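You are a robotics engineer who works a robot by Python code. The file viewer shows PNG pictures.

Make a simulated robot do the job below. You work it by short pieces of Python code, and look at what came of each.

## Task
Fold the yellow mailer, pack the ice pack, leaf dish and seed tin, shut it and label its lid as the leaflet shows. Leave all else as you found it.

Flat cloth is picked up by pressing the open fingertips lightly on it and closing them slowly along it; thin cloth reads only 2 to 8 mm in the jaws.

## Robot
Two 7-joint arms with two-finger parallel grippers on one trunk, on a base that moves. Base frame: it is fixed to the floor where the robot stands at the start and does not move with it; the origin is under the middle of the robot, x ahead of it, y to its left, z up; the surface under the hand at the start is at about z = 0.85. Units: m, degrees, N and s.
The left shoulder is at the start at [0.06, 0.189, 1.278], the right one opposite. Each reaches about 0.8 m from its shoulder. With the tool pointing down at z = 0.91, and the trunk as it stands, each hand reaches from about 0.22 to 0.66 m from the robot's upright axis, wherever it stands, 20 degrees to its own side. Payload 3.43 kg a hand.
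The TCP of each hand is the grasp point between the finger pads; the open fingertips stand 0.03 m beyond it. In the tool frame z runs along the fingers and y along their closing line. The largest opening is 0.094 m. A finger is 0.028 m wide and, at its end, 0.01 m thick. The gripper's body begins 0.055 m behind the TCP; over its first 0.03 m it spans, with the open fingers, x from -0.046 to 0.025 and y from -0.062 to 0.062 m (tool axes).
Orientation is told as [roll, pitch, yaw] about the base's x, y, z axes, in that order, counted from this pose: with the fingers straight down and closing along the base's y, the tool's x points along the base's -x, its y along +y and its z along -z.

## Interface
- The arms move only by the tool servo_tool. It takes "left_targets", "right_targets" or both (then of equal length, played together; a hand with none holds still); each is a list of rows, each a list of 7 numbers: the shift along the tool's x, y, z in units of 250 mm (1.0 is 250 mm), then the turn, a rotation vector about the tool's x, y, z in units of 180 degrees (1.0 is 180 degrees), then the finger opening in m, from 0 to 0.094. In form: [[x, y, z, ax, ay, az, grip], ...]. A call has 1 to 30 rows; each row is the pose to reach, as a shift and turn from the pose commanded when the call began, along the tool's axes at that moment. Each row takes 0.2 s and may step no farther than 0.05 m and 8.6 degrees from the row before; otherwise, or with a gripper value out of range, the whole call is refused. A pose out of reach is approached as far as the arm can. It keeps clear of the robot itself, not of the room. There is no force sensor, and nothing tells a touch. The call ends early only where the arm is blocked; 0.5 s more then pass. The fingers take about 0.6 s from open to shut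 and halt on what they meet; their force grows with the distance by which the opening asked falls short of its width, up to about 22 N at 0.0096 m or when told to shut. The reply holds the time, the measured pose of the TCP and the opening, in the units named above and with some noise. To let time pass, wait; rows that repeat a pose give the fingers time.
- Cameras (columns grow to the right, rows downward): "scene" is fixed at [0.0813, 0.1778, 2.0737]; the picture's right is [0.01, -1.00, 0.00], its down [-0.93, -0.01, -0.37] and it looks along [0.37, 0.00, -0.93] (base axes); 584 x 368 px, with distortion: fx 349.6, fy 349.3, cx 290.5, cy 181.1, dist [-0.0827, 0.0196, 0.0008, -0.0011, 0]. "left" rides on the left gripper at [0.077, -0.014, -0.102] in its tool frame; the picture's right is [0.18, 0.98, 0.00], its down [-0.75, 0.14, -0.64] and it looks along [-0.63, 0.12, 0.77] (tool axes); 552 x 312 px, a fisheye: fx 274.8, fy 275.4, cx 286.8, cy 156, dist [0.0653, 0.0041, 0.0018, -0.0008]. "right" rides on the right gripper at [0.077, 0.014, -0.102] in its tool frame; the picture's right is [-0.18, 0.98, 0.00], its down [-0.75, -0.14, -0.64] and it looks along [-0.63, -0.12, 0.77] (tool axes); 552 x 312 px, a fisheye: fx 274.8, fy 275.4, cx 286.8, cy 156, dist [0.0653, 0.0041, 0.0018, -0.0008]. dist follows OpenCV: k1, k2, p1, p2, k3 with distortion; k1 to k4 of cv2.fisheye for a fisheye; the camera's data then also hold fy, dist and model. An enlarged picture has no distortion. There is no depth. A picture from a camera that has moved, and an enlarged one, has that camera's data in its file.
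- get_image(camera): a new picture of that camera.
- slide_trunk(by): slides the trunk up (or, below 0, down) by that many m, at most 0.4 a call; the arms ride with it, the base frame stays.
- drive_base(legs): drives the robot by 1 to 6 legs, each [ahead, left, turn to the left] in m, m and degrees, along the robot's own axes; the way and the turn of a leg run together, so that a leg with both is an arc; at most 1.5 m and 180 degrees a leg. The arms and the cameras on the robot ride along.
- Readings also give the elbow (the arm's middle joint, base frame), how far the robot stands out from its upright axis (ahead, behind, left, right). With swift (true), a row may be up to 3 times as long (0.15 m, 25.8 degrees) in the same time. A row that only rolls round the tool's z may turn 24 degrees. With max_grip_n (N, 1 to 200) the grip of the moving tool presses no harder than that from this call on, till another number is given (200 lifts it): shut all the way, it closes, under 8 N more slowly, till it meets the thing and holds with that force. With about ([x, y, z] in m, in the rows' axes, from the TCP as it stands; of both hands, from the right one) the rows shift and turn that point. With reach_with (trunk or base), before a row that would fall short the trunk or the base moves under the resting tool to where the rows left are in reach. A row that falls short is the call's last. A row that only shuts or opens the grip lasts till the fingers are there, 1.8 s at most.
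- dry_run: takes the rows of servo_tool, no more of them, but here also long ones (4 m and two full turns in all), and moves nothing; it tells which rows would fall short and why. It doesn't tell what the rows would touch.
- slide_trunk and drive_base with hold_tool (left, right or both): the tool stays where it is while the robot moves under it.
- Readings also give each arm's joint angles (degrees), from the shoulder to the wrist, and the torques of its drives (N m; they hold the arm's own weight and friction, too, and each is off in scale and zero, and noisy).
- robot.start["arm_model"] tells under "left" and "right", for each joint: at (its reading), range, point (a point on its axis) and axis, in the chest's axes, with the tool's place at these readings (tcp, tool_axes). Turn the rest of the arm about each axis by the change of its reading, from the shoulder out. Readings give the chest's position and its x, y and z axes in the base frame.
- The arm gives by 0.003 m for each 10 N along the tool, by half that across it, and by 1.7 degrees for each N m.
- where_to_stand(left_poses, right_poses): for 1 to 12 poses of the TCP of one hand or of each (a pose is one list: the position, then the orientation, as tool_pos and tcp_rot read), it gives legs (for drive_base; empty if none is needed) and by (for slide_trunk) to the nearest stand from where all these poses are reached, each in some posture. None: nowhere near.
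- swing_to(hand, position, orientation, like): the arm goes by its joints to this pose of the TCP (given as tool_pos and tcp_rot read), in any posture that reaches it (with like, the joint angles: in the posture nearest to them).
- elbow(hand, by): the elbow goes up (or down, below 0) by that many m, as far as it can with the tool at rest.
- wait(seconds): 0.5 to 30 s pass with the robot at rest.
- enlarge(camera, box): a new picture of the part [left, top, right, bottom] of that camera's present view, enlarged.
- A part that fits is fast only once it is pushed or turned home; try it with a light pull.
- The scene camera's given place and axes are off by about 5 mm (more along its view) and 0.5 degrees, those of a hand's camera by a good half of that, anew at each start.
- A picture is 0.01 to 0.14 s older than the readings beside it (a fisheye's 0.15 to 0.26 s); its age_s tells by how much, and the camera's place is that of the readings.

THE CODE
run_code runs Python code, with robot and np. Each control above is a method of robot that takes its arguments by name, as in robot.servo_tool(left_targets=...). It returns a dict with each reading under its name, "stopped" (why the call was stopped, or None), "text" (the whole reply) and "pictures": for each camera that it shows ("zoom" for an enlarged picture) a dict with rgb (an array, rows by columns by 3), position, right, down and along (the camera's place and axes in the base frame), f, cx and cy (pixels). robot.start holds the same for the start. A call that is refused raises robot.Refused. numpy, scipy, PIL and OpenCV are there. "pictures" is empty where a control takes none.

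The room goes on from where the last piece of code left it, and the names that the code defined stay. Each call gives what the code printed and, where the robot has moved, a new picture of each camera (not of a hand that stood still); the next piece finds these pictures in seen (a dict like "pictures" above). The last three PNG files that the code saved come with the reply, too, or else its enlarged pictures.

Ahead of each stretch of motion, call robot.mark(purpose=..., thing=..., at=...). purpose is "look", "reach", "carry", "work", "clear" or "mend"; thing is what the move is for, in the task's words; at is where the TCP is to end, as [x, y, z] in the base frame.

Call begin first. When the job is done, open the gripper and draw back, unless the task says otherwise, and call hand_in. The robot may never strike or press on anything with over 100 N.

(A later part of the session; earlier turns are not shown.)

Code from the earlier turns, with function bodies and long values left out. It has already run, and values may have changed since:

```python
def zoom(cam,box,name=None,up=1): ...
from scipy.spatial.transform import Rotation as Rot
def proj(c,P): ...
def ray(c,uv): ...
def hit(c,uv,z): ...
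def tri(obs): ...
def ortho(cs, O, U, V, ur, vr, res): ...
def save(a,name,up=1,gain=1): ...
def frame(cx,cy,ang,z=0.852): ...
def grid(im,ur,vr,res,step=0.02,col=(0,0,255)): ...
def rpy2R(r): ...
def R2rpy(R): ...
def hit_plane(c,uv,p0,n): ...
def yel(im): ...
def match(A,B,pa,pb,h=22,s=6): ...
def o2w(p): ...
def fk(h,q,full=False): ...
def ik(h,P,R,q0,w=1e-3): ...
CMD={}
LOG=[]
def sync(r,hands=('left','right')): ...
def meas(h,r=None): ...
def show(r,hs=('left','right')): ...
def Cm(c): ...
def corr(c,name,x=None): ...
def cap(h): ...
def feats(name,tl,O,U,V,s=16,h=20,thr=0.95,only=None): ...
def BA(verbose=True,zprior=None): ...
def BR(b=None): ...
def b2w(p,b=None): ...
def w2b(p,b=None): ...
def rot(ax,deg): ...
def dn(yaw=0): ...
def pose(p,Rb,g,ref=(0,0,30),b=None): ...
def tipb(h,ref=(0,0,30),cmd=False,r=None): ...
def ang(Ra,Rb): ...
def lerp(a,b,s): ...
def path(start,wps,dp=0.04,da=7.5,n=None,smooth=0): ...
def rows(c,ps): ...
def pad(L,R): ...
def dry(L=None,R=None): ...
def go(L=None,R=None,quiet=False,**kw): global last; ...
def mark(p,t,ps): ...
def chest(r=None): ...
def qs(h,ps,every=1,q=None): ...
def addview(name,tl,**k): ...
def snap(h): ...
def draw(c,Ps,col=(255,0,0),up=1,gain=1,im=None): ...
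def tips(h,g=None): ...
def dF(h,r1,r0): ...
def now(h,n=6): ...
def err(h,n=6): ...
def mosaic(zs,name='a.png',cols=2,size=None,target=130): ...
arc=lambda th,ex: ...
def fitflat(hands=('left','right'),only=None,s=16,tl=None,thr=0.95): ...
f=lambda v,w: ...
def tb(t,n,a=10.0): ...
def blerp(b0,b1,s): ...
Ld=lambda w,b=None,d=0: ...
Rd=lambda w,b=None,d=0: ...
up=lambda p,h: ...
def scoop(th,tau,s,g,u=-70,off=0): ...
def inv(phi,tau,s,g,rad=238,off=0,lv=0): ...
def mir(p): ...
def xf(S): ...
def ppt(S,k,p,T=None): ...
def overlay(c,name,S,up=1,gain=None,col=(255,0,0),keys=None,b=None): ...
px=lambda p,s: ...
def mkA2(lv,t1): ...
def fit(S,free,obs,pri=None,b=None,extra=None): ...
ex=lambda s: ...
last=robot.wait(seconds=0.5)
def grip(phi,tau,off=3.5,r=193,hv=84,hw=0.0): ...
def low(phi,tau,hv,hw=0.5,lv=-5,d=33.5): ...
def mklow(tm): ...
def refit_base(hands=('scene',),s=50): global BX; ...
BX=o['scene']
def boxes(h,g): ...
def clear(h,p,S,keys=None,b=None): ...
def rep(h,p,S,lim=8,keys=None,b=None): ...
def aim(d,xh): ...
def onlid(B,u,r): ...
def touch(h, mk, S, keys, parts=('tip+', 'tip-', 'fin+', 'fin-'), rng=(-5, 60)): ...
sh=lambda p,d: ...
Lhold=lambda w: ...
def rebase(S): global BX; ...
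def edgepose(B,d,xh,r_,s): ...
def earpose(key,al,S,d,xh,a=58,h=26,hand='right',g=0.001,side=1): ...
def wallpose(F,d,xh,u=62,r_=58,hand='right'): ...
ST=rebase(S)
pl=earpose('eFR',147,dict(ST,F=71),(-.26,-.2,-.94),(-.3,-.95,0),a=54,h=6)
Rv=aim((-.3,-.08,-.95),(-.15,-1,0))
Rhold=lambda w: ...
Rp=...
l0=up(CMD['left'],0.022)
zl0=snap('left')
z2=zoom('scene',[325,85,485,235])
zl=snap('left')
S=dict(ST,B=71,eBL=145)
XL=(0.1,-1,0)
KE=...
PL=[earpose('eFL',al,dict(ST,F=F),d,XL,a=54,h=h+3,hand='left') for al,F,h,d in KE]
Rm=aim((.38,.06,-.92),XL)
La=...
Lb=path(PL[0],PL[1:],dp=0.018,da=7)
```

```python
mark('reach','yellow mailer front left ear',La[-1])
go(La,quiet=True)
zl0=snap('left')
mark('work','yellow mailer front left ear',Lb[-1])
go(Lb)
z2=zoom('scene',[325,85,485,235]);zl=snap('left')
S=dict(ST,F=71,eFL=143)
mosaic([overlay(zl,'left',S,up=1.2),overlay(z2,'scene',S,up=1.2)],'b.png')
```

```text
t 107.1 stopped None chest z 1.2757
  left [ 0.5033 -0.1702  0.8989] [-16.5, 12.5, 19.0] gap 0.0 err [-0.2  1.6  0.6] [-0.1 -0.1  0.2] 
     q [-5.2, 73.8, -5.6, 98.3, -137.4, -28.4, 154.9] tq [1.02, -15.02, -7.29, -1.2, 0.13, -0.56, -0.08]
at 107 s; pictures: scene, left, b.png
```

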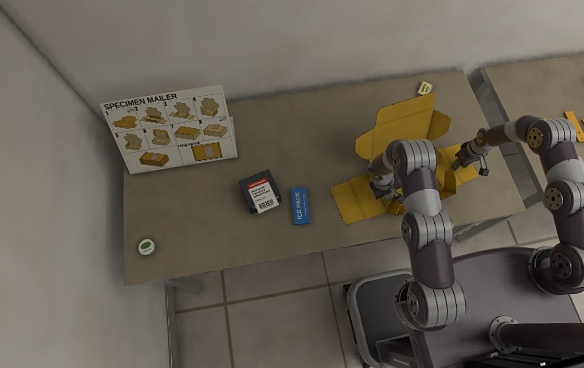

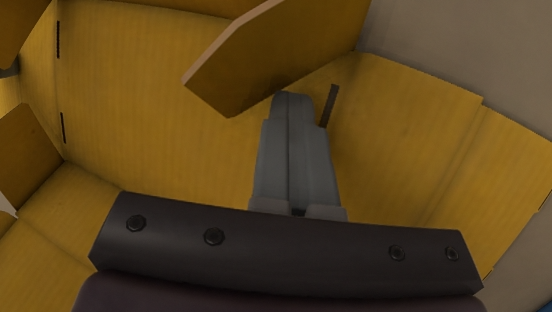

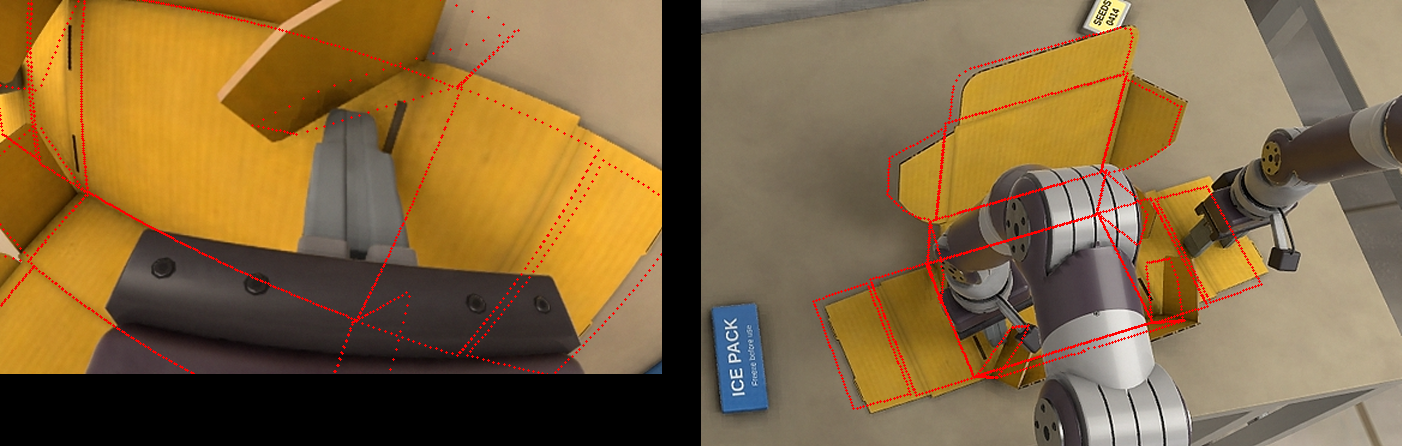

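```python
zr=snap('right')
obs=[(z2,'scene',px(np.array(p)-[701,0],1.2),k,q_) for p,k,q_ in(((824,303),'IL',(-283,75.4,2)),((870,413),'IL',(-283,-75.4,2)),((1209,176),'IR',(283,75.4,2)),((1268,271),'IR',(283,-75.4,2)),((900,165),'wL',(-181.5,286,1)),((1187,101),'wR',(181.5,286,1)),((932,398),'SL',(-202,-82,2)))]
obs+=[(zl,'left',px(p,1.2),k,q_) for p,k,q_ in(((402,102),'base',(-118.5,-59.5,2)),((390,153),'base',(-118.5,-26,2)),((69,26),'base',(118.5,-59.5,2)),((70,70),'base',(118.5,-26,2)),((579,115),'SL',(-202,-82,2)),((221,99),'eFL',(-198.5,-139.6,1)),((256,49),'eFL',(-174,-152,1)),((277,142),'eFL',(-198.5,-88.5,1)))]
S=fit(dict(ST,F=71,eFL=125,yaw=4),['du','dv','yaw','B','F','eFL'],obs)
mosaic([overlay(zl,'left',S,up=1.2),overlay(z2,'scene',S,up=1.2)],'b.png')
```

```text
{'du': 11.2, 'dv': -0.7, 'yaw': 2.6, 'B': 68.9, 'F': 63.7, 'eFL': 133.3} res [5.7 1.8 1.1 1.6 1.1 0.9 1.3 0.6 7.  2.  1.7 1.3 2.8 5.2 3.2]
at 107 s; pictures: b.png
```

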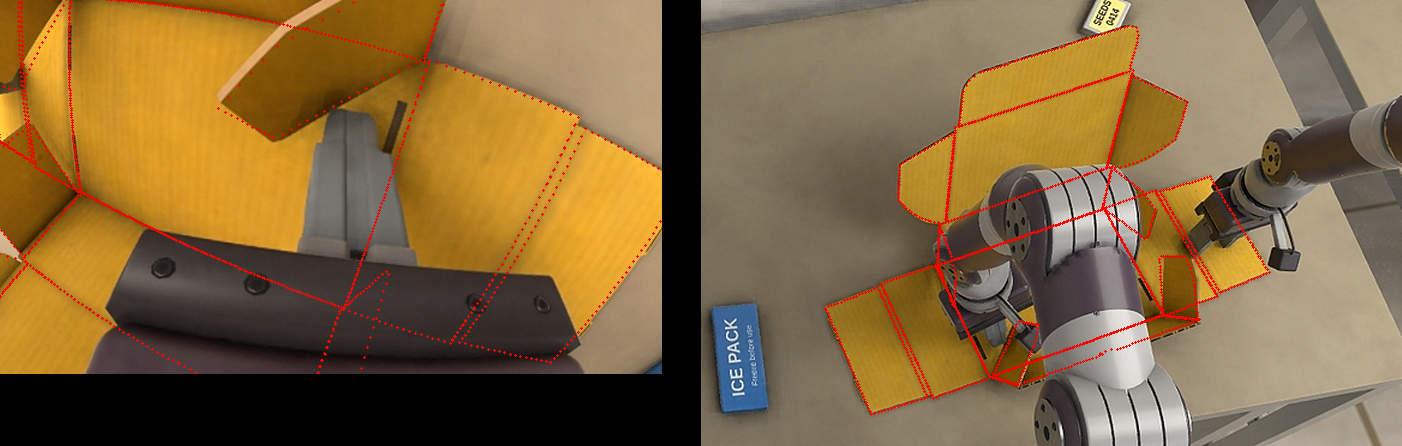

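```python
ST=rebase(S);ST.update(F=72,eFL=76)
for r in LOG[-4:]: print(r['t'],r['right_tool_pos'],r['right_tcp_rot'],r['right_joint torques'],r['right_joint angles'])
print(tipb('right'),tipb('right',cmd=True),tipb('left'),BX,w2b([0.0918,-0.3347,0]))
def fwall(F,g,u=-5,r_=33,lv=-12,dv=0,dw=0,b=None):
    t=np.radians(F);return pose([u,-81-r_*np.cos(t)+dv,1+r_*np.sin(t)+dw],rot('u',90-F)@rot('v',lv)@dn(-90),g,b=b)
UP=-32
Rm=aim((.32,-.05,-.95),(-.15,-1,0))
wp=[pose([-122,-26,24],aim((.3,-.14,-.94),(0.05,-1,0)),0.001),pose([-160,-18,45],Rm,0.001),pose([-150,-45,105],rot('v',-15)@dn(-40),0.02),fwall(78,0.05,UP,r_=92,dv=-8),fwall(76,0.05,UP,r_=55,dv=-1),fwall(76,0.05,UP,r_=33)]
La=path(CMD['left'],wp,dp=0.03,smooth=1)
for p in La: print('L',w2b(p[0]+p[1]@[0,0,.03]).round(0),rep('left',p,ST,8))
dry(La+[fwall(84,0,UP,dw=15),fwall(80,0,UP,dw=35)]);qs('left',La,3)
```

```text
98.5 [0.6335, -0.4807, 0.8834] [0.0, -0.1, 17.1] [0.18, -10.09, -4.1, 0.21, 0.04, -0.5, -0.05] [7.0, 74.3, 0.4, 83.7, 0.2, 21.5, -13.5]
101.5 [0.6336, -0.4807, 0.8834] [0.0, -0.1, 17.1] [0.46, -10.14, -4.27, 0.38, -0.04, -0.45, 0.01] [6.9, 74.4, 0.4, 83.6, 0.2, 21.5, -13.5]
104.0 [0.6352, -0.4826, 0.8819] [0.0, -0.3, 17.3] [-1.85, -9.46, -2.77, 1.49, 0.63, 0.12, 0.04] [7.1, 74.7, 0.2, 83.1, 0.0, 21.8, -13.6]
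107.1 [0.6352, -0.4828, 0.8818] [0.1, -0.4, 17.3] [0.34, -9.13, -3.11, 1.54, 0.13, 0.11, 0.09] [7.0, 74.4, 0.4, 83.6, 0.3, 21.4, -13.8]
[227.831  -11.031    1.8008] [227.7214 -14.7246  -4.5   ] [-102.318   -38.0199   20.8172] {'c': array([ 0.5701, -0.2641]), 'a': np.float64(19.41473623716725)} [ -92.4312 -474.514  -850.    ]
L [-126.  -27.   28.] fin+/eFL:-9 tip+/eFL:-6 fin-/eFL:-5 tip-/eFL:2 car-/eFL:4 car+/eFL:4
L [-146.  -22.   39.] tip-/eFL:-5 fin-/eFL:-3 tip+/eFL:5
L [-156.  -23.   53.] tip-/eFL:3 fin-/eFL:5
L [-156.  -28.   67.] tip-/eFL:0
L [-154.  -34.   81.] tip-/eFL:3
L [-151.  -41.   94.] 
L [-143.  -48.  101.] 
L [-130.  -56.  102.] 
L [-114.  -65.  100.] 
L [-97. -74.  98.] 
L [-81. -82.  96.] 
L [-65. -91.  95.] 
L [ -48. -100.   92.] 
L [ -36. -103.   84.] 
L [-32. -98.  62.] 
L [-32. -89.  33.] 
dry: every row is in reach
left 0 [  -2.   71.   -4.  101. -131.  -25.  142.] 0.0 0.0
left 3 [   2.   60.    2.  109. -118.  -20.  106.] 0.0 0.0
left 6 [  -2.   48.    9.  114. -111.  -15.   81.] 0.0 0.0
left 9 [-13.  29.  41. 101. -92. -10.  52.] 0.0 0.0
left 12 [-26.  13.  69.  84. -89.  -4.  40.] 0.0 0.0
left 15 [-29.  17.  89.  56. -90.  -1.  36.] 0.0 0.0
at 107 s; pictures: scene
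```

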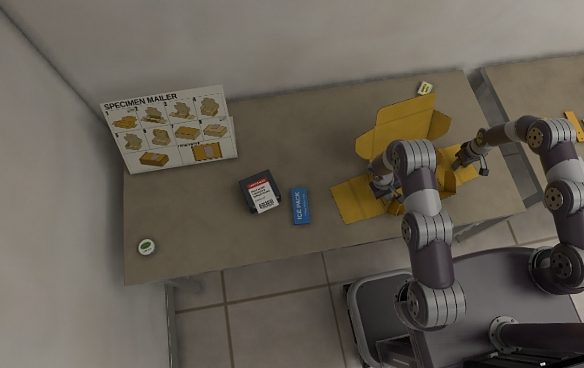

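```python
ST.update(F=68)
wp=[pose([-124,-26,24],aim((.3,-.14,-.94),(0.05,-1,0)),0.001),pose([-168,-18,45],Rm,0.001),pose([-160,-45,108],rot('v',-15)@dn(-40),0.02),fwall(71,0.06,UP,r_=98,lv=-10),fwall(70,0.06,UP,r_=60,lv=-10),fwall(70,0.06,UP,r_=35,lv=-10)]
La=path(CMD['left'],wp,dp=0.03,smooth=1)
for p in La: print('L',w2b(p[0]+p[1]@[0,0,.03]).round(0),rep('left',p,ST,8))
B2=tb(0.35,0.465)
def lift(b,dw,roll,g=0.0):
    t=np.radians(70);return pose([UP,-81-35*np.cos(t),1+35*np.sin(t)+dw],rot('v',-roll)@rot('u',20)@rot('v',-10)@dn(-90),g,b=b)
Ll=[lift(blerp(BX,B2,s),40*min(1,s*1.4),3*s) for s in(.1,.25,.45,.65,.85,1)]
Lear=pose([-133,3,92],dn(-90),0.094,b=B2)
r=dry(La+Ll+[lift(B2,0,0),up(lift(B2,0,0,.05),.06),Lear])
if 'every row' in r['text']:
    mark('reach','yellow mailer front wall',La[-1]);go(La)
    z2=zoom('scene',[325,85,485,235]);zl=snap('left')
    mosaic([overlay(zl,'left',ST,up=1.2),overlay(z2,'scene',ST,up=1.2)],'b.png')
```

```text
L [-127.  -28.   27.] fin+/eFL:-8 tip+/eFL:-6 fin-/eFL:-5 car-/eFL:1 tip-/eFL:2 car+/eFL:3
L [-150.  -22.   38.] tip-/eFL:-2 fin-/eFL:-0
L [-163.  -22.   51.] 
L [-166.  -27.   65.] 
L [-164.  -33.   79.] tip-/eFL:6
L [-162.  -39.   94.] 
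L [-157.  -46.  104.] 
L [-144.  -54.  106.] 
L [-128.  -63.  104.] 
L [-112.  -71.  102.] 
L [-96. -80. 100.] 
L [-79. -88.  98.] 
L [-63. -97.  97.] 
L [ -47. -105.   94.] 
L [ -36. -108.   84.] 
L [ -32. -103.   61.] 
L [-32. -93.  34.] 
dry: left hand would fall short: row 21, 22, 23, 24, 25, 26 (row 21: joint 3, 5 at its end (1 is at the shoulder); short by 0.008 m and 2.0 degrees; another posture of the arm reaches the last pose; with reach_with the robot looks for a place from which the rows are in reach)
at 107 s; pictures: scene
```

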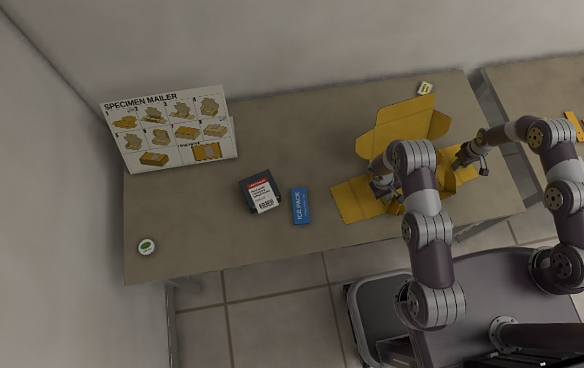

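```python
def plan(lv,tau2,UP):
    wp=[pose([-124,-26,24],aim((.3,-.14,-.94),(0.05,-1,0)),0.001),pose([-168,-18,45],Rm,0.001),pose([-160,-45,108],rot('v',-18)@dn(-40),0.02),fwall(71,0.06,UP-20,r_=100,lv=lv),fwall(70,0.06,UP-8,r_=62,lv=lv),fwall(70,0.06,UP,r_=37,lv=lv)]
    La=path(CMD['left'],wp,dp=0.03,smooth=1)
    def lift(b,dw,roll,g=0.0,tau=tau2,r_=37):
        t=np.radians(90-tau);return pose([UP,-81-r_*np.cos(t),1+r_*np.sin(t)+dw],rot('v',-roll)@rot('u',tau)@rot('v',lv)@dn(-90),g,b=b)
    Ll=[lift(blerp(BX,B2,s),40*min(1,s*1.4),3*s,tau=20+(tau2-20)*s) for s in(.1,.25,.45,.65,.85,1)]
    return La,Ll,lift
for lv,tau2,UP in((-18,20,-32),(-22,14,-32),(-16,10,-32),(0,18,-32),(-20,18,-45)):
    La,Ll,lift=plan(lv,tau2,UP);print(lv,tau2,UP,end=' ')
    p1=lift(B2,0,0,.05,r_=95)
    dry(La[1::2]+[La[-1]]+Ll+[lift(B2,0,0),p1]+path(p1,[Lear],dp=.03,da=4))
```

```text
-18 20 -32 dry: left hand would fall short: row 24 (row 24: joint 5 at its end (1 is at the shoulder); short by 0.02 m and 3.0 degrees; another posture of the arm reaches the last pose; with reach_with the robot looks for a place from which the rows are in reach)
-22 14 -32 dry: left hand would fall short: row 24 (row 24: joint 5 at its end (1 is at the shoulder); short by 0.017 m and 3.0 degrees; another posture of the arm reaches the last pose; with reach_with the robot looks for a place from which the rows are in reach)
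-16 10 -32 dry: left hand would fall short: row 22 (row 22: joint 5 at its end (1 is at the shoulder); short by 0.022 m and 3.0 degrees; another posture of the arm reaches the last pose; with reach_with the robot looks for a place from which the rows are in reach)
0 18 -32 dry: every row is in reach
-20 18 -45 dry: left hand would fall short: row 24 (row 24: joint 5 at its end (1 is at the shoulder); short by 0.017 m and 3.0 degrees; another posture of the arm reaches the last pose; with reach_with the robot looks for a place from which the rows are in reach)
at 107 s; pictures: scene
```

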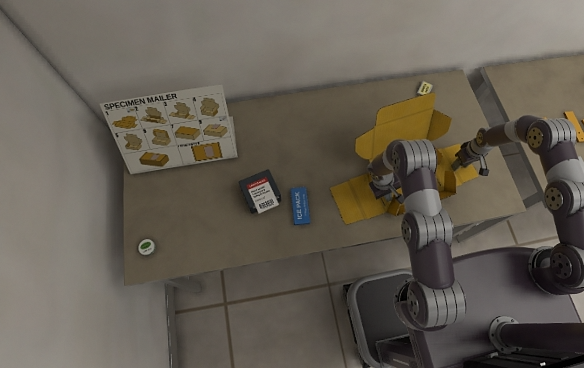

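```python
UP=-32;La,Ll,lift=plan(0,18,UP)
for p in La: print('L',w2b(p[0]+p[1]@[0,0,.03]).round(0),rep('left',p,ST,8))
r=dry(La+Ll);assert 'every row' in r['text']
mark('reach','yellow mailer front wall',La[-1]);go(La)
z2=zoom('scene',[325,85,485,235]);zl=snap('left')
mosaic([overlay(zl,'left',ST,up=1.2),overlay(z2,'scene',ST,up=1.2)],'b.png')
```

```text
L [-127.  -28.   27.] fin+/eFL:-8 tip+/eFL:-6 fin-/eFL:-5 car-/eFL:1 tip-/eFL:2 car+/eFL:3
L [-150.  -22.   38.] tip-/eFL:-1 fin-/eFL:0
L [-163.  -22.   52.] 
L [-165.  -27.   66.] 
L [-164.  -33.   81.] tip-/eFL:6
L [-161.  -40.   95.] 
L [-156.  -47.  104.] 
L [-145.  -55.  106.] 
L [-132.  -64.  104.] 
L [-118.  -73.  102.] 
L [-105.  -82.  100.] 
L [-91. -90.  99.] 
L [-77. -99.  98.] 
L [ -63. -106.   95.] 
L [ -51. -108.   84.] 
L [ -41. -103.   62.] 
L [-32. -94.  36.] 
dry: every row is in reach
t 111.2 stopped None chest z 1.2769
  left [ 0.4623 -0.269   0.9129] [20.1, 0.0, -70.5] gap 0.0598 err [ 0.9 -0.5 -1.1] [ 0.  -0.1  0.1] 
     q [-38.9, 23.7, 76.8, 64.4, -84.7, 14.8, 40.5] tq [1.02, -11.27, -7.65, -2.75, -0.23, 0.1, 0.04]
at 111 s; pictures: scene, left, b.png
```

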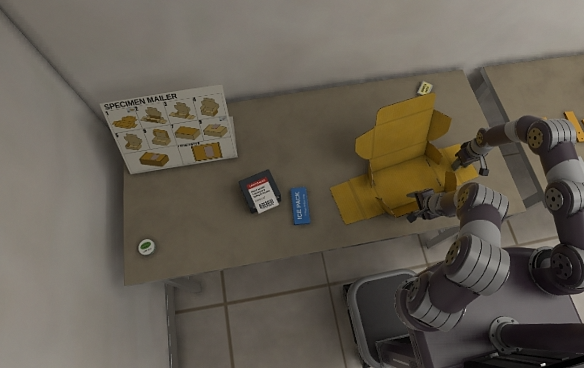

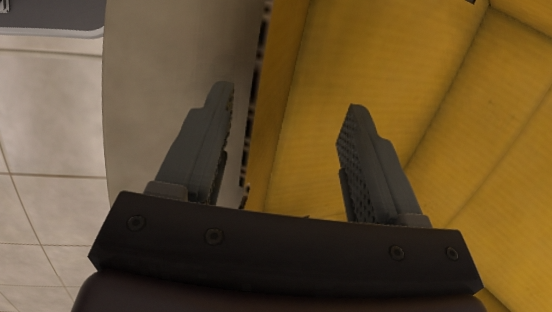

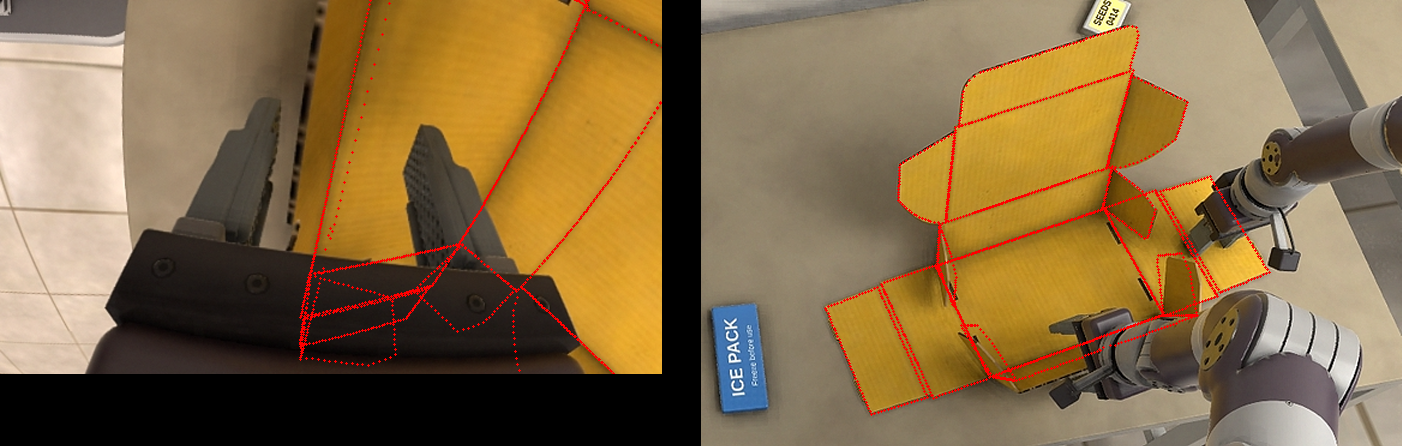

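```python
z3=zoom('scene',[360,135,470,220]);save(z3['rgb'],'a.png',2.2,1.5)
```

```text
at 111 s; pictures: a.png
```

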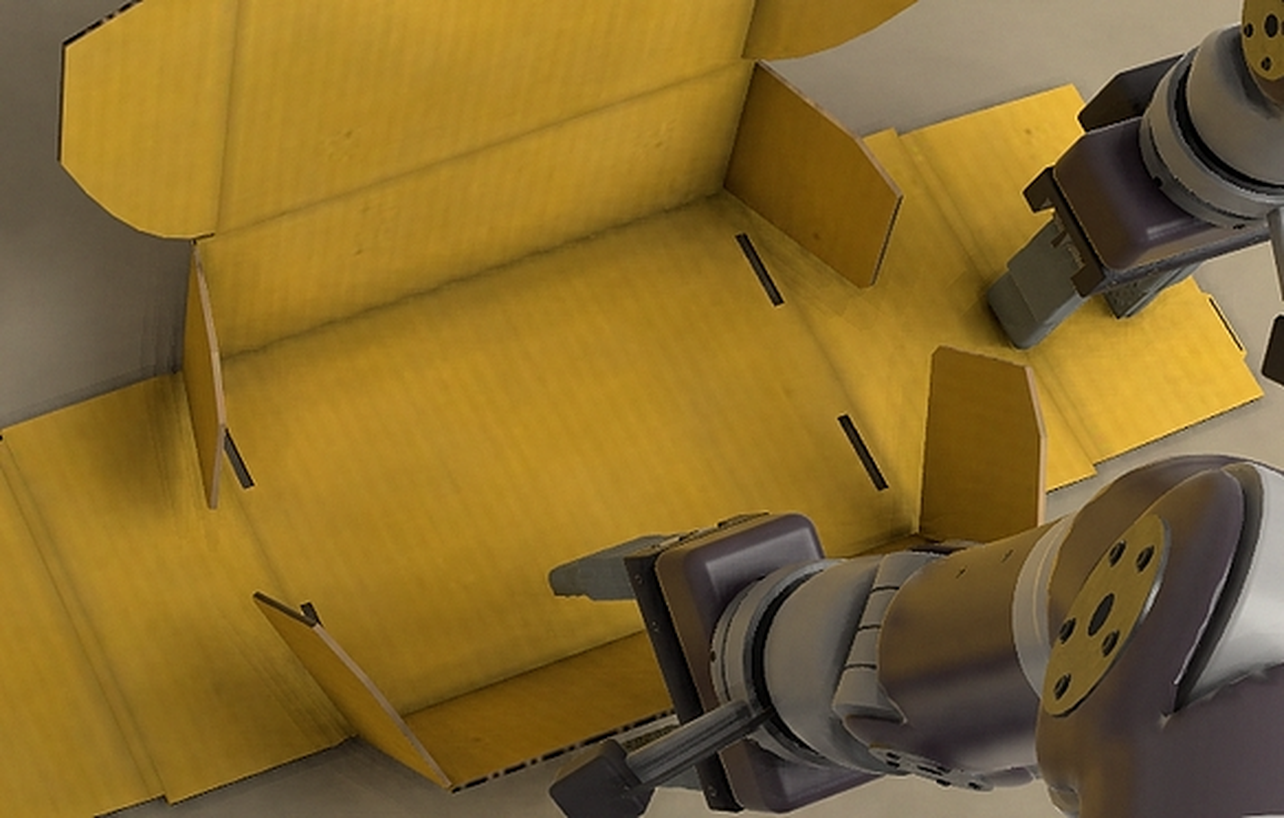

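```python
obs=[(z3,'scene',px(p,2.2),k,q_) for p,k,q_ in(((741,235),'base',(118.5,59.7,2)),((779,304),'base',(118.5,26.3,2)),((842,416),'base',(118.5,-26.3,2)),((883,489),'base',(118.5,-59.7,2)),((250,487),'base',(-118.5,26.3,2)),((307,604),'base',(-118.5,-26.3,2)),((1075,85),'IR',(283,75.4,2)),((1263,398),'IR',(283,-75.4,2)),((168,804),'SL',(-202,-82,2)),
((64,44),'wL',(-181.5,286,1)),((60,160),'wL',(-181.5,227,1)),((861,139),'eBR',(174,152,1)),((901,196),'eBR',(198.5,139.6,1)),((874,284),'eBR',(198.5,88.5,1)),((1041,436),'eFR',(174,-152,1)),((1029,367),'eFR',(198.5,-139.6,1)),((940,347),'eFR',(198.5,-88.5,1)),
((215,350),'eBL',(-174,152,1)),((221,427),'eBL',(-198.5,139.6,1)),((212,507),'eBL',(-198.5,88.5,1)),((366,684),'eFL',(-174,-152,1)),((316,624),'eFL',(-198.5,-139.6,1)),((256,595),'eFL',(-198.5,-88.5,1)),((452,791),'F',(-122,-157,1)),((196,241),'B',(-122,158,1)))]
S=fit(dict(ST,F=58),['du','dv','yaw','B','lid','F','eBR','eFR','eBL','eFL'],obs);ST=rebase(S)
for k,p in(('eBL',(-174,152)),('eBL',(-198.5,139.6)),('eFL',(-174,-152)),('eFL',(-198.5,-139.6))): print(k,ppt(ST,k,p).round(1))
```

```text
{'du': -0.1, 'dv': 0.8, 'yaw': -0.2, 'B': 71.3, 'lid': -0.2, 'F': 55.4, 'eBR': 75.6, 'eFR': 74.6, 'eBL': 70.9, 'eFL': 67.0} res [0.  0.4 0.4 0.4 0.4 0.6 0.5 1.3 0.8 0.1 0.7 0.6 0.6 0.5 1.  0.9 0.4 1.1 1.3 0.5 0.8 0.7 0.7 0.5 0.3]
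eBL [[-138.7   56.8   84.2]]
eBL [[-146.7   30.9   79.9]]
eFL [[-142.   -81.5   86.9]]
eFL [[-151.6  -55.9   89.5]]
at 111 s; pictures: none, as the robot has not moved
```

```python
UP=-72
def lift(b,dw,roll,g=0.0,F=88,r_=36,u=None):
    t=np.radians(F);return pose([UP if u is None else u,-81-r_*np.cos(t),1+r_*np.sin(t)+dw],rot('v',-roll)@rot('u',90-F)@dn(-90),g,b=b)
Lg=[lift(BX,0,0,.058,68,u=-52),lift(BX,0,0,.05,68),lift(BX,0,0,.03,72),lift(BX,0,0,.012,77),lift(BX,0,0,0,80),lift(BX,0,0,0,80)]
Ll=[lift(blerp(BX,B2,s),40*min(1,s*1.4),3*s,F=80+6*s) for s in(.08,.22,.42,.64,.85,1)]
def Rs(tau,g=0.001): return rot('v',tau)@dn(0)
print(Rs(45)[:,2])
VR=-35
r0=up(CMD['right'],0.02)
pre=pose([318,VR,13],Rs(45),0.001,b=B2)
Rg=[tuple(CMD['right'])]*3+[r0]+path(r0,[pose([290,-20,55],Rs(20),0.015),pose([335,VR,45],Rs(40),0.001,b=B2),pre],n=9,smooth=1)
print(len(Rg));dry(Lg+Ll,Rg+[pose([280,VR,10],Rs(45),0.001,b=B2)]);qs('left',Lg+Ll,3);qs('right',Rg,3)
for i,p in enumerate(Rg[3:]):
    j=i+3-len(Lg);s=0 if j<0 else (.08,.22,.42,.64,.85,1)[min(j,5)]
    print(i,w2b(p[0]+p[1]@[0,0,.03],B2).round(0),rep('right',p,dict(ST,pitch=-14*min(1,s*1.4),roll=-3*s,dw=6*s),15,keys=['IR','SR','eFR'],b=blerp(BX,B2,s)))
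```

```text
[-0.7071  0.     -0.7071]
13
dry: right hand would fall short: row 12, 13 (row 12: joint 6 at its end (1 is at the shoulder); short by 0.01 m and 2.0 degrees; another posture of the arm reaches the last pose; with reach_with the robot looks for a place from which the rows are in reach)
left 0 [-37.  18.  87.  59. -91.  15.  45.] 0.0 0.0
left 3 [-29.  28.  65.  76. -87.   8.  34.] 0.0 0.0
left 6 [-27.  34.  52.  85. -84.   5.  29.] 0.0 0.0
left 9 [-24.  30.  46.  98. -88.   1.  24.] 0.0 0.0
left 11 [-22.  29.  44. 102. -90.  -1.  21.] 0.0 0.0
right 0 [  7.  76.   0.  82.  -0.  22. -13.] 0.0 0.0
right 3 [  7.  73.   0.  85.  -0.  22. -13.] 0.0 0.0
right 6 [ 21.  75.  -3.  76.  22.  42. -46.] 0.0 0.0
right 9 [ 34.  76.  -1.  79.  33.  51. -63.] 0.0 0.0
right 11 [ 41.  85. -12.  88.  37.  54. -72.] 2.3 1.5
right 12 [ 42.  89. -12.  86.  40.  54. -75.] 5.1 3.5
0 [236.  73.  16.] tip+/IR:14 tip+/SR:14 tip-/IR:14
1 [253.  75.  26.] 
2 [271.  76.  37.] 
3 [287.  74.  47.] 
4 [300.  63.  52.] 
5 [310.  40.  51.] 
6 [319.  13.  49.] 
7 [327. -13.  45.] 
8 [327. -30.  34.] 
9 [318. -35.  13.] tip-/table:6 tip+/table:13
at 111 s; pictures: scene
```

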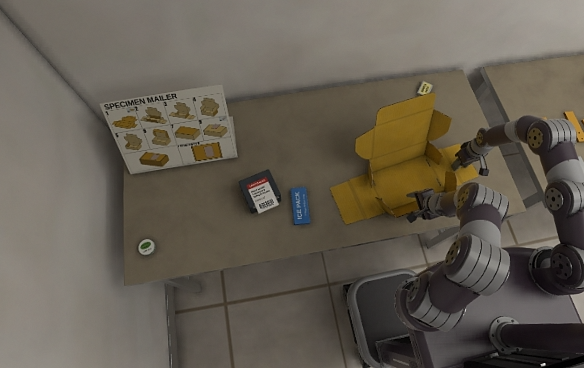

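```python
def Rs(tau,f=0.0): 
    t=np.radians(tau);return aim((-np.sin(t),f,-np.cos(t)),(0,-1,0))
pre=pose([312,VR,16],Rs(43,.22),0.001,b=B2)
Rg=[tuple(CMD['right'])]*3+[r0]+path(r0,[pose([290,-20,55],Rs(20,.1),0.015),pose([325,VR,48],Rs(38,.2),0.001,b=B2),pre],n=9,smooth=1)
r=dry(Lg+Ll,Rg);assert 'every row' in r['text']
mark('reach','yellow mailer front wall',Lg[-1]);go(Lg,Rg[:6],quiet=True);print(last['left_finger_gap'])
mark('carry','yellow mailer',Ll[-1]);go(Ll,Rg[6:]);BX=B2
z2=zoom('scene',[335,110,495,235]);zr=snap('right')
S=dict(ST,F=72,pitch=-14,roll=-3,dw=4)
mosaic([overlay(zr,'right',S,up=1.2),overlay(z2,'scene',S,up=1.2)],'b.png')
```

```text
dry: every row is in reach
0.007
t 115.4 stopped None chest z 1.2774
  left [ 0.4214 -0.2057  0.9546] [4.2, -2.8, -80.0] gap 0.007 err [-0.2  0.7 -2.2] [ 0.2 -0.2  0. ] 
     q [-21.5, 26.5, 48.9, 99.6, -90.0, -1.2, 20.9] tq [1.33, -11.21, -7.17, -1.76, -0.1, -0.23, 0.0]
  right [ 0.5357 -0.5982  0.8858] [43.8, -8.9, 1.9] gap 0.0001 err [ 0.2 -0.1 -1.6] [0.1 0.1 0.5] 
     q [45.2, 76.4, 9.4, 83.2, 54.2, 50.3, -90.0] tq [-0.02, -16.28, -6.33, 0.88, 0.19, 0.81, -0.02]
at 115 s; pictures: scene, right, left, b.png
```

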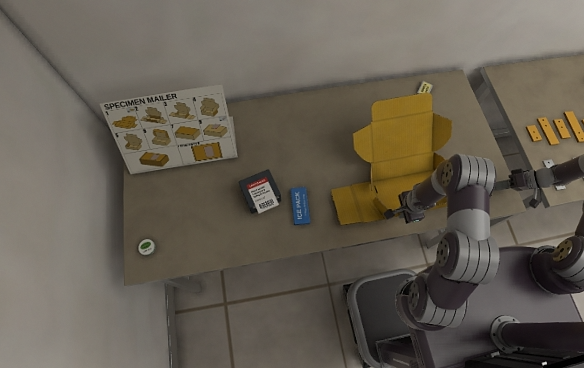

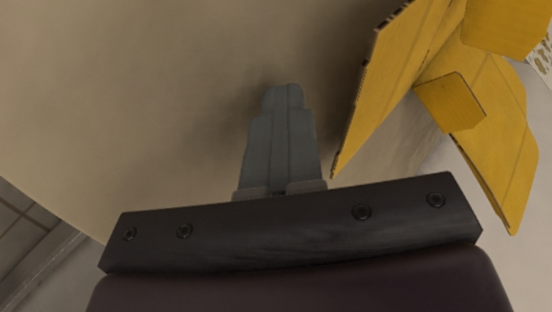

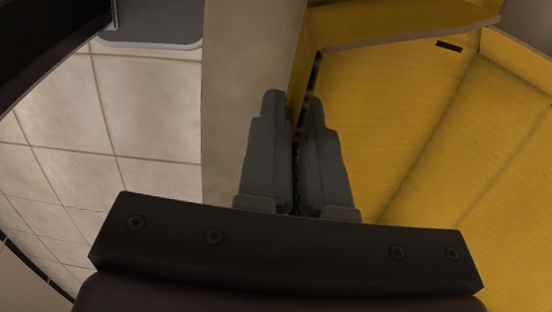

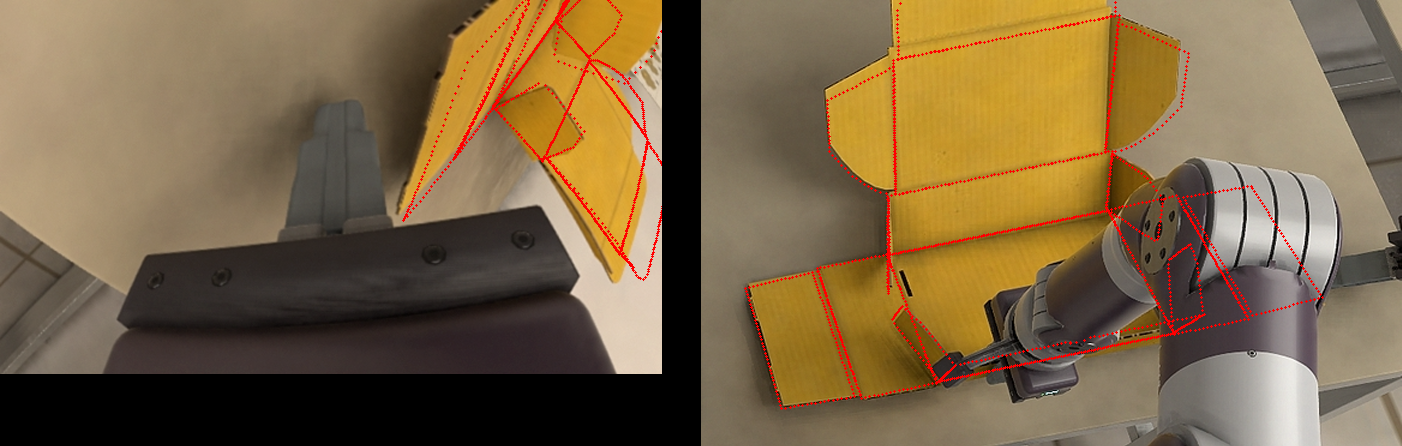

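```python
obs=[(zr,'right',px(p,1.2),k,q_) for p,k,q_ in(((450,38),'IR',(283,-75.4,1)),((399,213),'IR',(283,75.4,1)),((496,103),'base',(123,83,2)),((581,137),'eBR',(198.5,139.6,1)))]
obs+=[(z2,'scene',px(np.array(p)-[701,0],1.2),k,q_) for p,k,q_ in(((747,286),'IL',(-283,75.4,2)),((783,405),'IL',(-283,-75.4,2)),((825,90),'wL',(-181.5,286,1)),((1180,40),'wR',(181.5,286,1)),((906,283),'base',(-118.5,43,2)),((1108,210),'base',(122,82,2)))]
S=fit(S,['du','dv','dw','yaw','pitch','roll','B','SR'],obs,extra=lambda s:[(ppt(s,'base',(UP,-81))[0,2]-40)/2,(ppt(s,'base',(-124,81))[0,2]-2)/3])
print(ppt(S,'IR',[(283,-75),(283,-35),(283,0),(283,75)]))
def sidepose(S,key,pt,tau,f,s,hand='right',g=0.001,vv=None):
    # finger crossing the free edge of the inner wall, s mm of the finger beyond it
    sg=1 if hand=='right' else -1;t=np.radians(tau);Rb=aim((-sg*np.sin(t),f,-np.cos(t)),(0,-1,0))
    R_,t_=xf(S)[key];C=ppt(S,key,pt)[0];n=-R_[:,2];m=np.cross(Rb[:,2],R_[:,1]);m/=np.linalg.norm(m);m*=np.sign(m@n)
    return touch(hand,lambda o:pose(C+m*o+Rb[:,2]*s,Rb,g),S,[key],rng=(-10,40))
ST.update(F=86)
KS=[(12,43,.22,17),(20,40,.2,19),(30,35,.18,20),(41,28,.16,22),(52,22,.14,25),(63,16,.12,28),(73,12,.1,30),(82,10,.1,30),(88,9,.1,30)]
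PS=[]
for sg_,tau,f,s in KS:
    s_=dict(ST,SR=sg_-2,sR=1,IR=3);vv=-35+25*min(1,sg_/70)
    p=sidepose(s_,'IR',(284,vv,1),tau,f,s);PS.append(p);print(sg_,w2b(p[0]+p[1]@[0,0,.03]).round(0),rep('right',p,s_,8))
```

```text
{'du': 0.6, 'dv': -3.5, 'dw': 6.2, 'yaw': -0.3, 'pitch': -13.4, 'roll': -2.1, 'B': 63.4, 'SR': -1.0} res [1.1 1.2 4.4 3.2 0.5 3.4 1.6 1.6 1.8 3.1]
[[282.784  -73.8127  50.5937]
 [282.9607 -34.8947  41.3545]
 [283.1153  -0.8415  33.2703]
 [283.4466  72.1296  15.9469]]
12 [277. -27.  15.] tip+/IR:-0 fin+/IR:1 tip-/table:5
20 [275. -24.  31.] fin+/IR:-0 tip+/IR:5
30 [266. -21.  55.] fin+/IR:0 tip+/IR:6
41 [250. -17.  78.] fin+/IR:0 tip+/IR:6
52 [230. -13.  97.] fin+/IR:0 tip+/IR:6
63 [206.  -9. 112.] fin+/IR:0 tip+/IR:7
73 [182.  -7. 121.] fin+/IR:0 tip+/IR:6
82 [159.  -7. 127.] fin+/IR:0 tip+/IR:5
88 [144.  -7. 128.] fin+/IR:0 tip+/IR:3
at 115 s; pictures: none, as the robot has not moved
```

```python
e1=pose([292,-30,14],Rs(43,.22),0.001);e2=pose([275,-27,13.5],Rs(43,.22),0.001)
print(rep('right',e1,S,8),'|',rep('right',e2,S,8))
Rp=[e1,e2,lerp(e2,PS[1],.3),lerp(e2,PS[1],.65),PS[1],lerp(PS[1],PS[2],.5)]+PS[2:]
l0=tuple(CMD['left'])
Lp=[l0,l0,lift(BX,30,2.3,F=82),lift(BX,17,1.3,F=77),lift(BX,6,.4,F=73),lift(BX,-1,0,F=70)]+[lift(BX,-1.5,0,F=F) for F in(70,70,70,72,77,83,87)]
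r=dry(Lp,Rp);assert 'every row' in r['text']
mark('work','yellow mailer right side wall',Rp[-1]);go(Lp,Rp)
z2=zoom('scene',[335,110,495,235]);zr=snap('right')
S=dict(ST,F=87,SR=86,sR=1,IR=3,eBR=90,eFR=90,B=68)
mosaic([overlay(zr,'right',S,up=1.2),overlay(z2,'scene',S,up=1.2)],'b.png')
```

```text
tip-/table:5 | fin+/IR:-5 tip+/IR:-1 tip-/table:4 fin-/IR:7
dry: every row is in reach
t 119.2 stopped None chest z 1.2765
  left [ 0.4229 -0.2067  0.9172] [3.4, -0.1, -79.6] gap 0.007 err [-0.1  1.   1.8] [-0.  -0.4  0.4] 
     q [-23.5, 36.2, 47.0, 94.6, -128.5, 1.6, 61.6] tq [0.09, -10.15, -6.15, -1.61, -0.32, -0.31, -0.2]
  right [ 0.5375 -0.4144  1.0083] [9.3, -5.4, 9.3] gap 0.0001 err [ 2.8 -2.   0.5] [0.2 0.3 0.2] 
     q [0.0, 42.3, 9.3, 116.9, 57.5, 10.8, -55.5] tq [0.48, -13.44, -6.75, -0.32, 0.07, 0.22, 0.02]
at 119 s; pictures: scene, right, left, b.png
```

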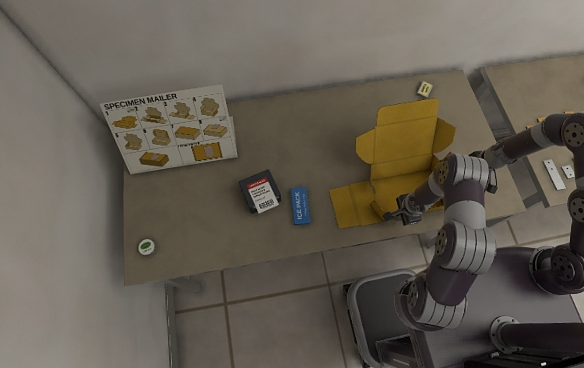

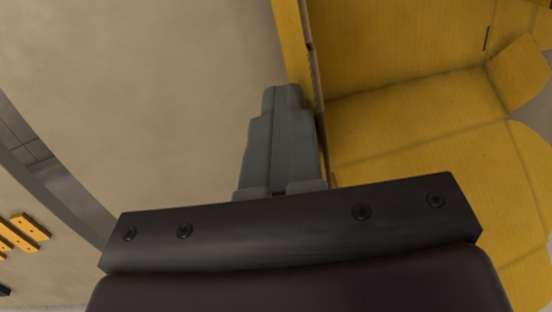

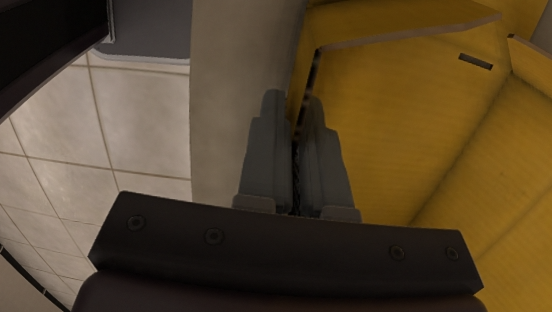

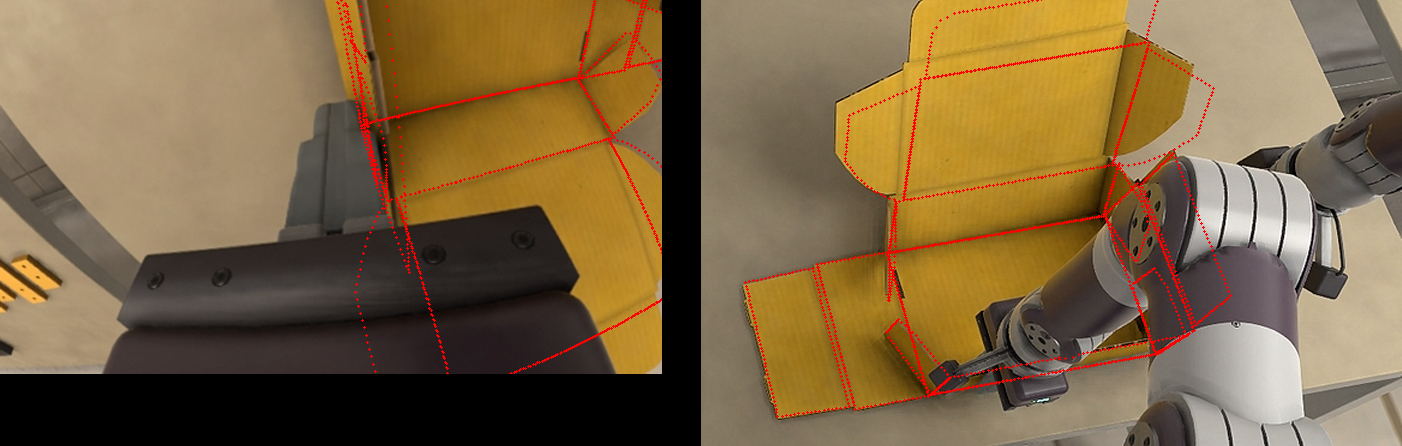

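```python
zl=snap('left')
obs=[(z2,'scene',px(np.array(p)-[701,0],1.2),k,q_) for p,k,q_ in(((744,282),'IL',(-283,75.4,2)),((779,418),'IL',(-283,-75.4,2)),((836,102),'wL',(-181.5,286,1)),((1192,64),'wR',(181.5,286,1)),((903,64),'lid',(-114,316.4,1)),((1127,25),'lid',(114,316.4,1)),((1105,215),'base',(122,82,2)),((1172,152),'IR',(283,75.4,1)),((1192,331),'SR',(202,-82,1)))]
obs+=[(zl,'left',p,k,q_) for p,k,q_ in(((460,57),'base',(-118.5,26.3,2)),((491,66),'base',(-118.5,59.7,2)),((318,48),'F',(-122,-157,1)))]
S=fit(S,['du','dv','yaw','B','F','SR','IR'],obs);ST=rebase(S);print(tipb('right'))
def rollpose(psi,S,tau=6,d=58,vv=-8,hand='right',g=0.001,sg_=90):
    n_='R' if hand=='right' else 'L';sg=1 if hand=='right' else -1
    s=dict(S);s['S'+n_]=sg_;s['s'+n_]=psi/2;s['I'+n_]=psi/2;key='I'+n_
    R_,t_=xf(s)[key];P=ppt(s,key,(sg*(208+d),vv,1))[0];n=-R_[:,2];t=np.radians(tau);Rb=aim((-sg*np.sin(t),.08,-np.cos(t)),(0,-1,0))
    return touch(hand,lambda o:pose(P+n*o,Rb,g),s,[key],rng=(-10,40)),s
PR=[]
for psi in(10,22,34,45,55):
    p,s=rollpose(psi,ST,tau=7,d=52+psi*.1);PR.append(p);print(psi,w2b(p[0]+p[1]@[0,0,.03]).round(0),rep('right',p,s,10))
r=dry(None,PR);assert 'every row' in r['text']
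mark('work','yellow mailer right inner wall',PR[-1]);go(None,PR)
z2=zoom('scene',[375,140,475,225]);zr=snap('right')
mosaic([overlay(zr,'right',s,up=1.2),overlay(z2,'scene',s,up=1.2)],'b.png')
```

```text
{'du': -3.1, 'dv': -0.6, 'yaw': 0.5, 'B': 59.5, 'F': 86.0, 'SR': 86.1, 'IR': 1.0} res [3.  2.8 1.7 2.8 2.5 1.4 5.  1.  1.2 2.  2.5 0.9]
[149.0305  -5.3452 128.8257]
10 [125.  -8. 139.] tip+/IR:-0 fin+/IR:1 tip-/IR:10
22 [111.  -8. 139.] tip+/IR:-0 fin+/IR:6 tip-/IR:8
34 [ 98.  -8. 135.] tip+/IR:-0 tip-/IR:7 fin+/IR:10
45 [ 87.  -8. 130.] tip+/IR:-0 tip-/IR:6
55 [ 78.  -8. 123.] tip+/IR:-0 tip-/IR:5
dry: every row is in reach
t 120.6 stopped None chest z 1.2765
  right [ 0.5239 -0.3453  1.0029] [7.1, -4.5, 10.0] gap 0.0001 err [ 1.6 -1.6  0.6] [0.1 0.1 0.1] 
     q [-12.7, 48.6, -0.2, 119.1, 42.8, 8.6, -29.0] tq [0.14, -14.81, -6.51, -0.33, 0.15, 0.27, 0.1]
at 121 s; pictures: scene, right, b.png
```

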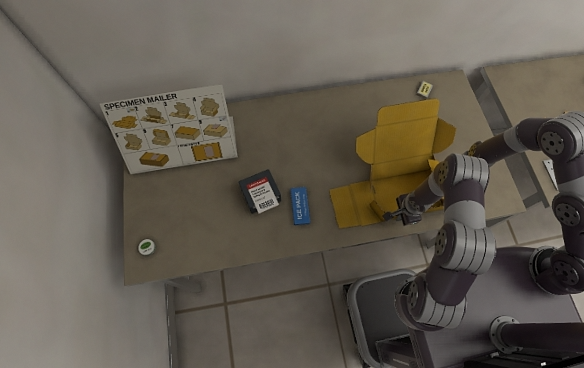

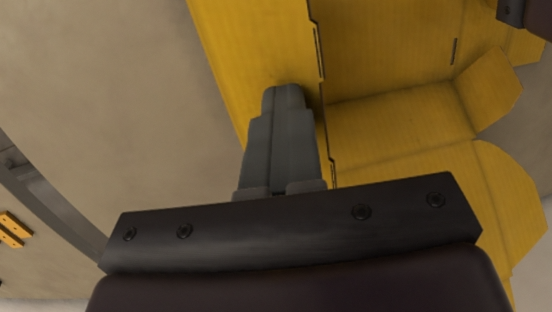

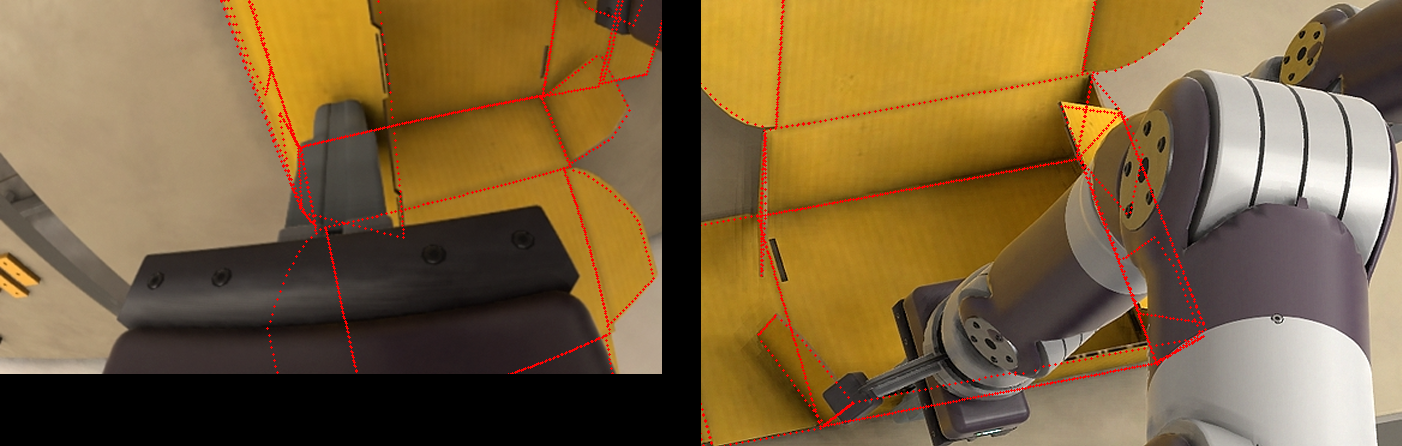

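```python
l0=tuple(CMD['left']);B_=dict(BX)
# keep the pinch where it is: turn about the front crease as the hand holds it now
hp=l0[0]+l0[1]@[0,0,0.066];ua=BR()[:,0]
def turn(p,pt,ax,deg,g=None):
    Q=Rot.from_rotvec(np.asarray(ax)*np.radians(deg)).as_matrix();return (pt+Q@(p[0]-pt),Q@p[1],p[2] if g is None else g)
a1=up(turn(l0,hp,ua,7),.001);a2=up(turn(l0,hp,ua,14),.0015);a3=(a2[0],a2[1],0.03)
a4=(a2[0]-a2[1][:,2]*0.03,a2[1],0.045);a5=(a2[0]-a2[1][:,2]*0.062,a2[1],0.055)
Lear=lambda w,g=0.094,c=8,u=-143,t=0:pose([u,c,w],rot('u',t)@dn(-90),g)
Lp=[a1,a2,a3,a4,a5]+path(a5,[Lear(108,0.09,-30,-125,5),Lear(102)],dp=0.03,da=4,smooth=1)
Sx=dict(s,F=70)
for p in Lp[3:]: print(w2b(p[0]+p[1]@[0,0,.03]).round(0),rep('left',p,Sx,10))
r=dry(Lp+[Lear(88),Lear(66,.04,0)]);assert 'every row' in r['text']
mark('reach','yellow mailer left ears',Lp[-1]);go(Lp)
z2=zoom('scene',[345,130,475,225]);zr=snap('right');zl=snap('left')
mosaic([overlay(zr,'right',Sx,up=1.2),overlay(zl,'left',Sx,up=1.2)],'b.png');mosaic([overlay(z2,'scene',Sx,up=1.8)],'a.png',cols=1)
```

```text
[-70. -99.  64.] 
[ -70. -108.   95.] 
[-86. -86.  98.] 
[-102.  -63.  102.] 
[-117.  -40.  105.] 
[-131.  -17.  105.] 
[-143.    8.  102.] 
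dry: every row is in reach
t 124.8 stopped None chest z 1.2752
  left [ 0.4992 -0.1178  0.9826] [0.4, 0.1, -79.6] gap 0.0938 err [-0.4  1.8  0.6] [ 0.2 -0.4 -0.1] 
     q [-7.2, 39.9, 24.6, 96.8, -0.1, 18.1, -83.0] tq [0.89, -12.43, -8.42, -2.7, 0.05, -0.01, -0.06]
at 125 s; pictures: scene, left, b.png, a.png
```

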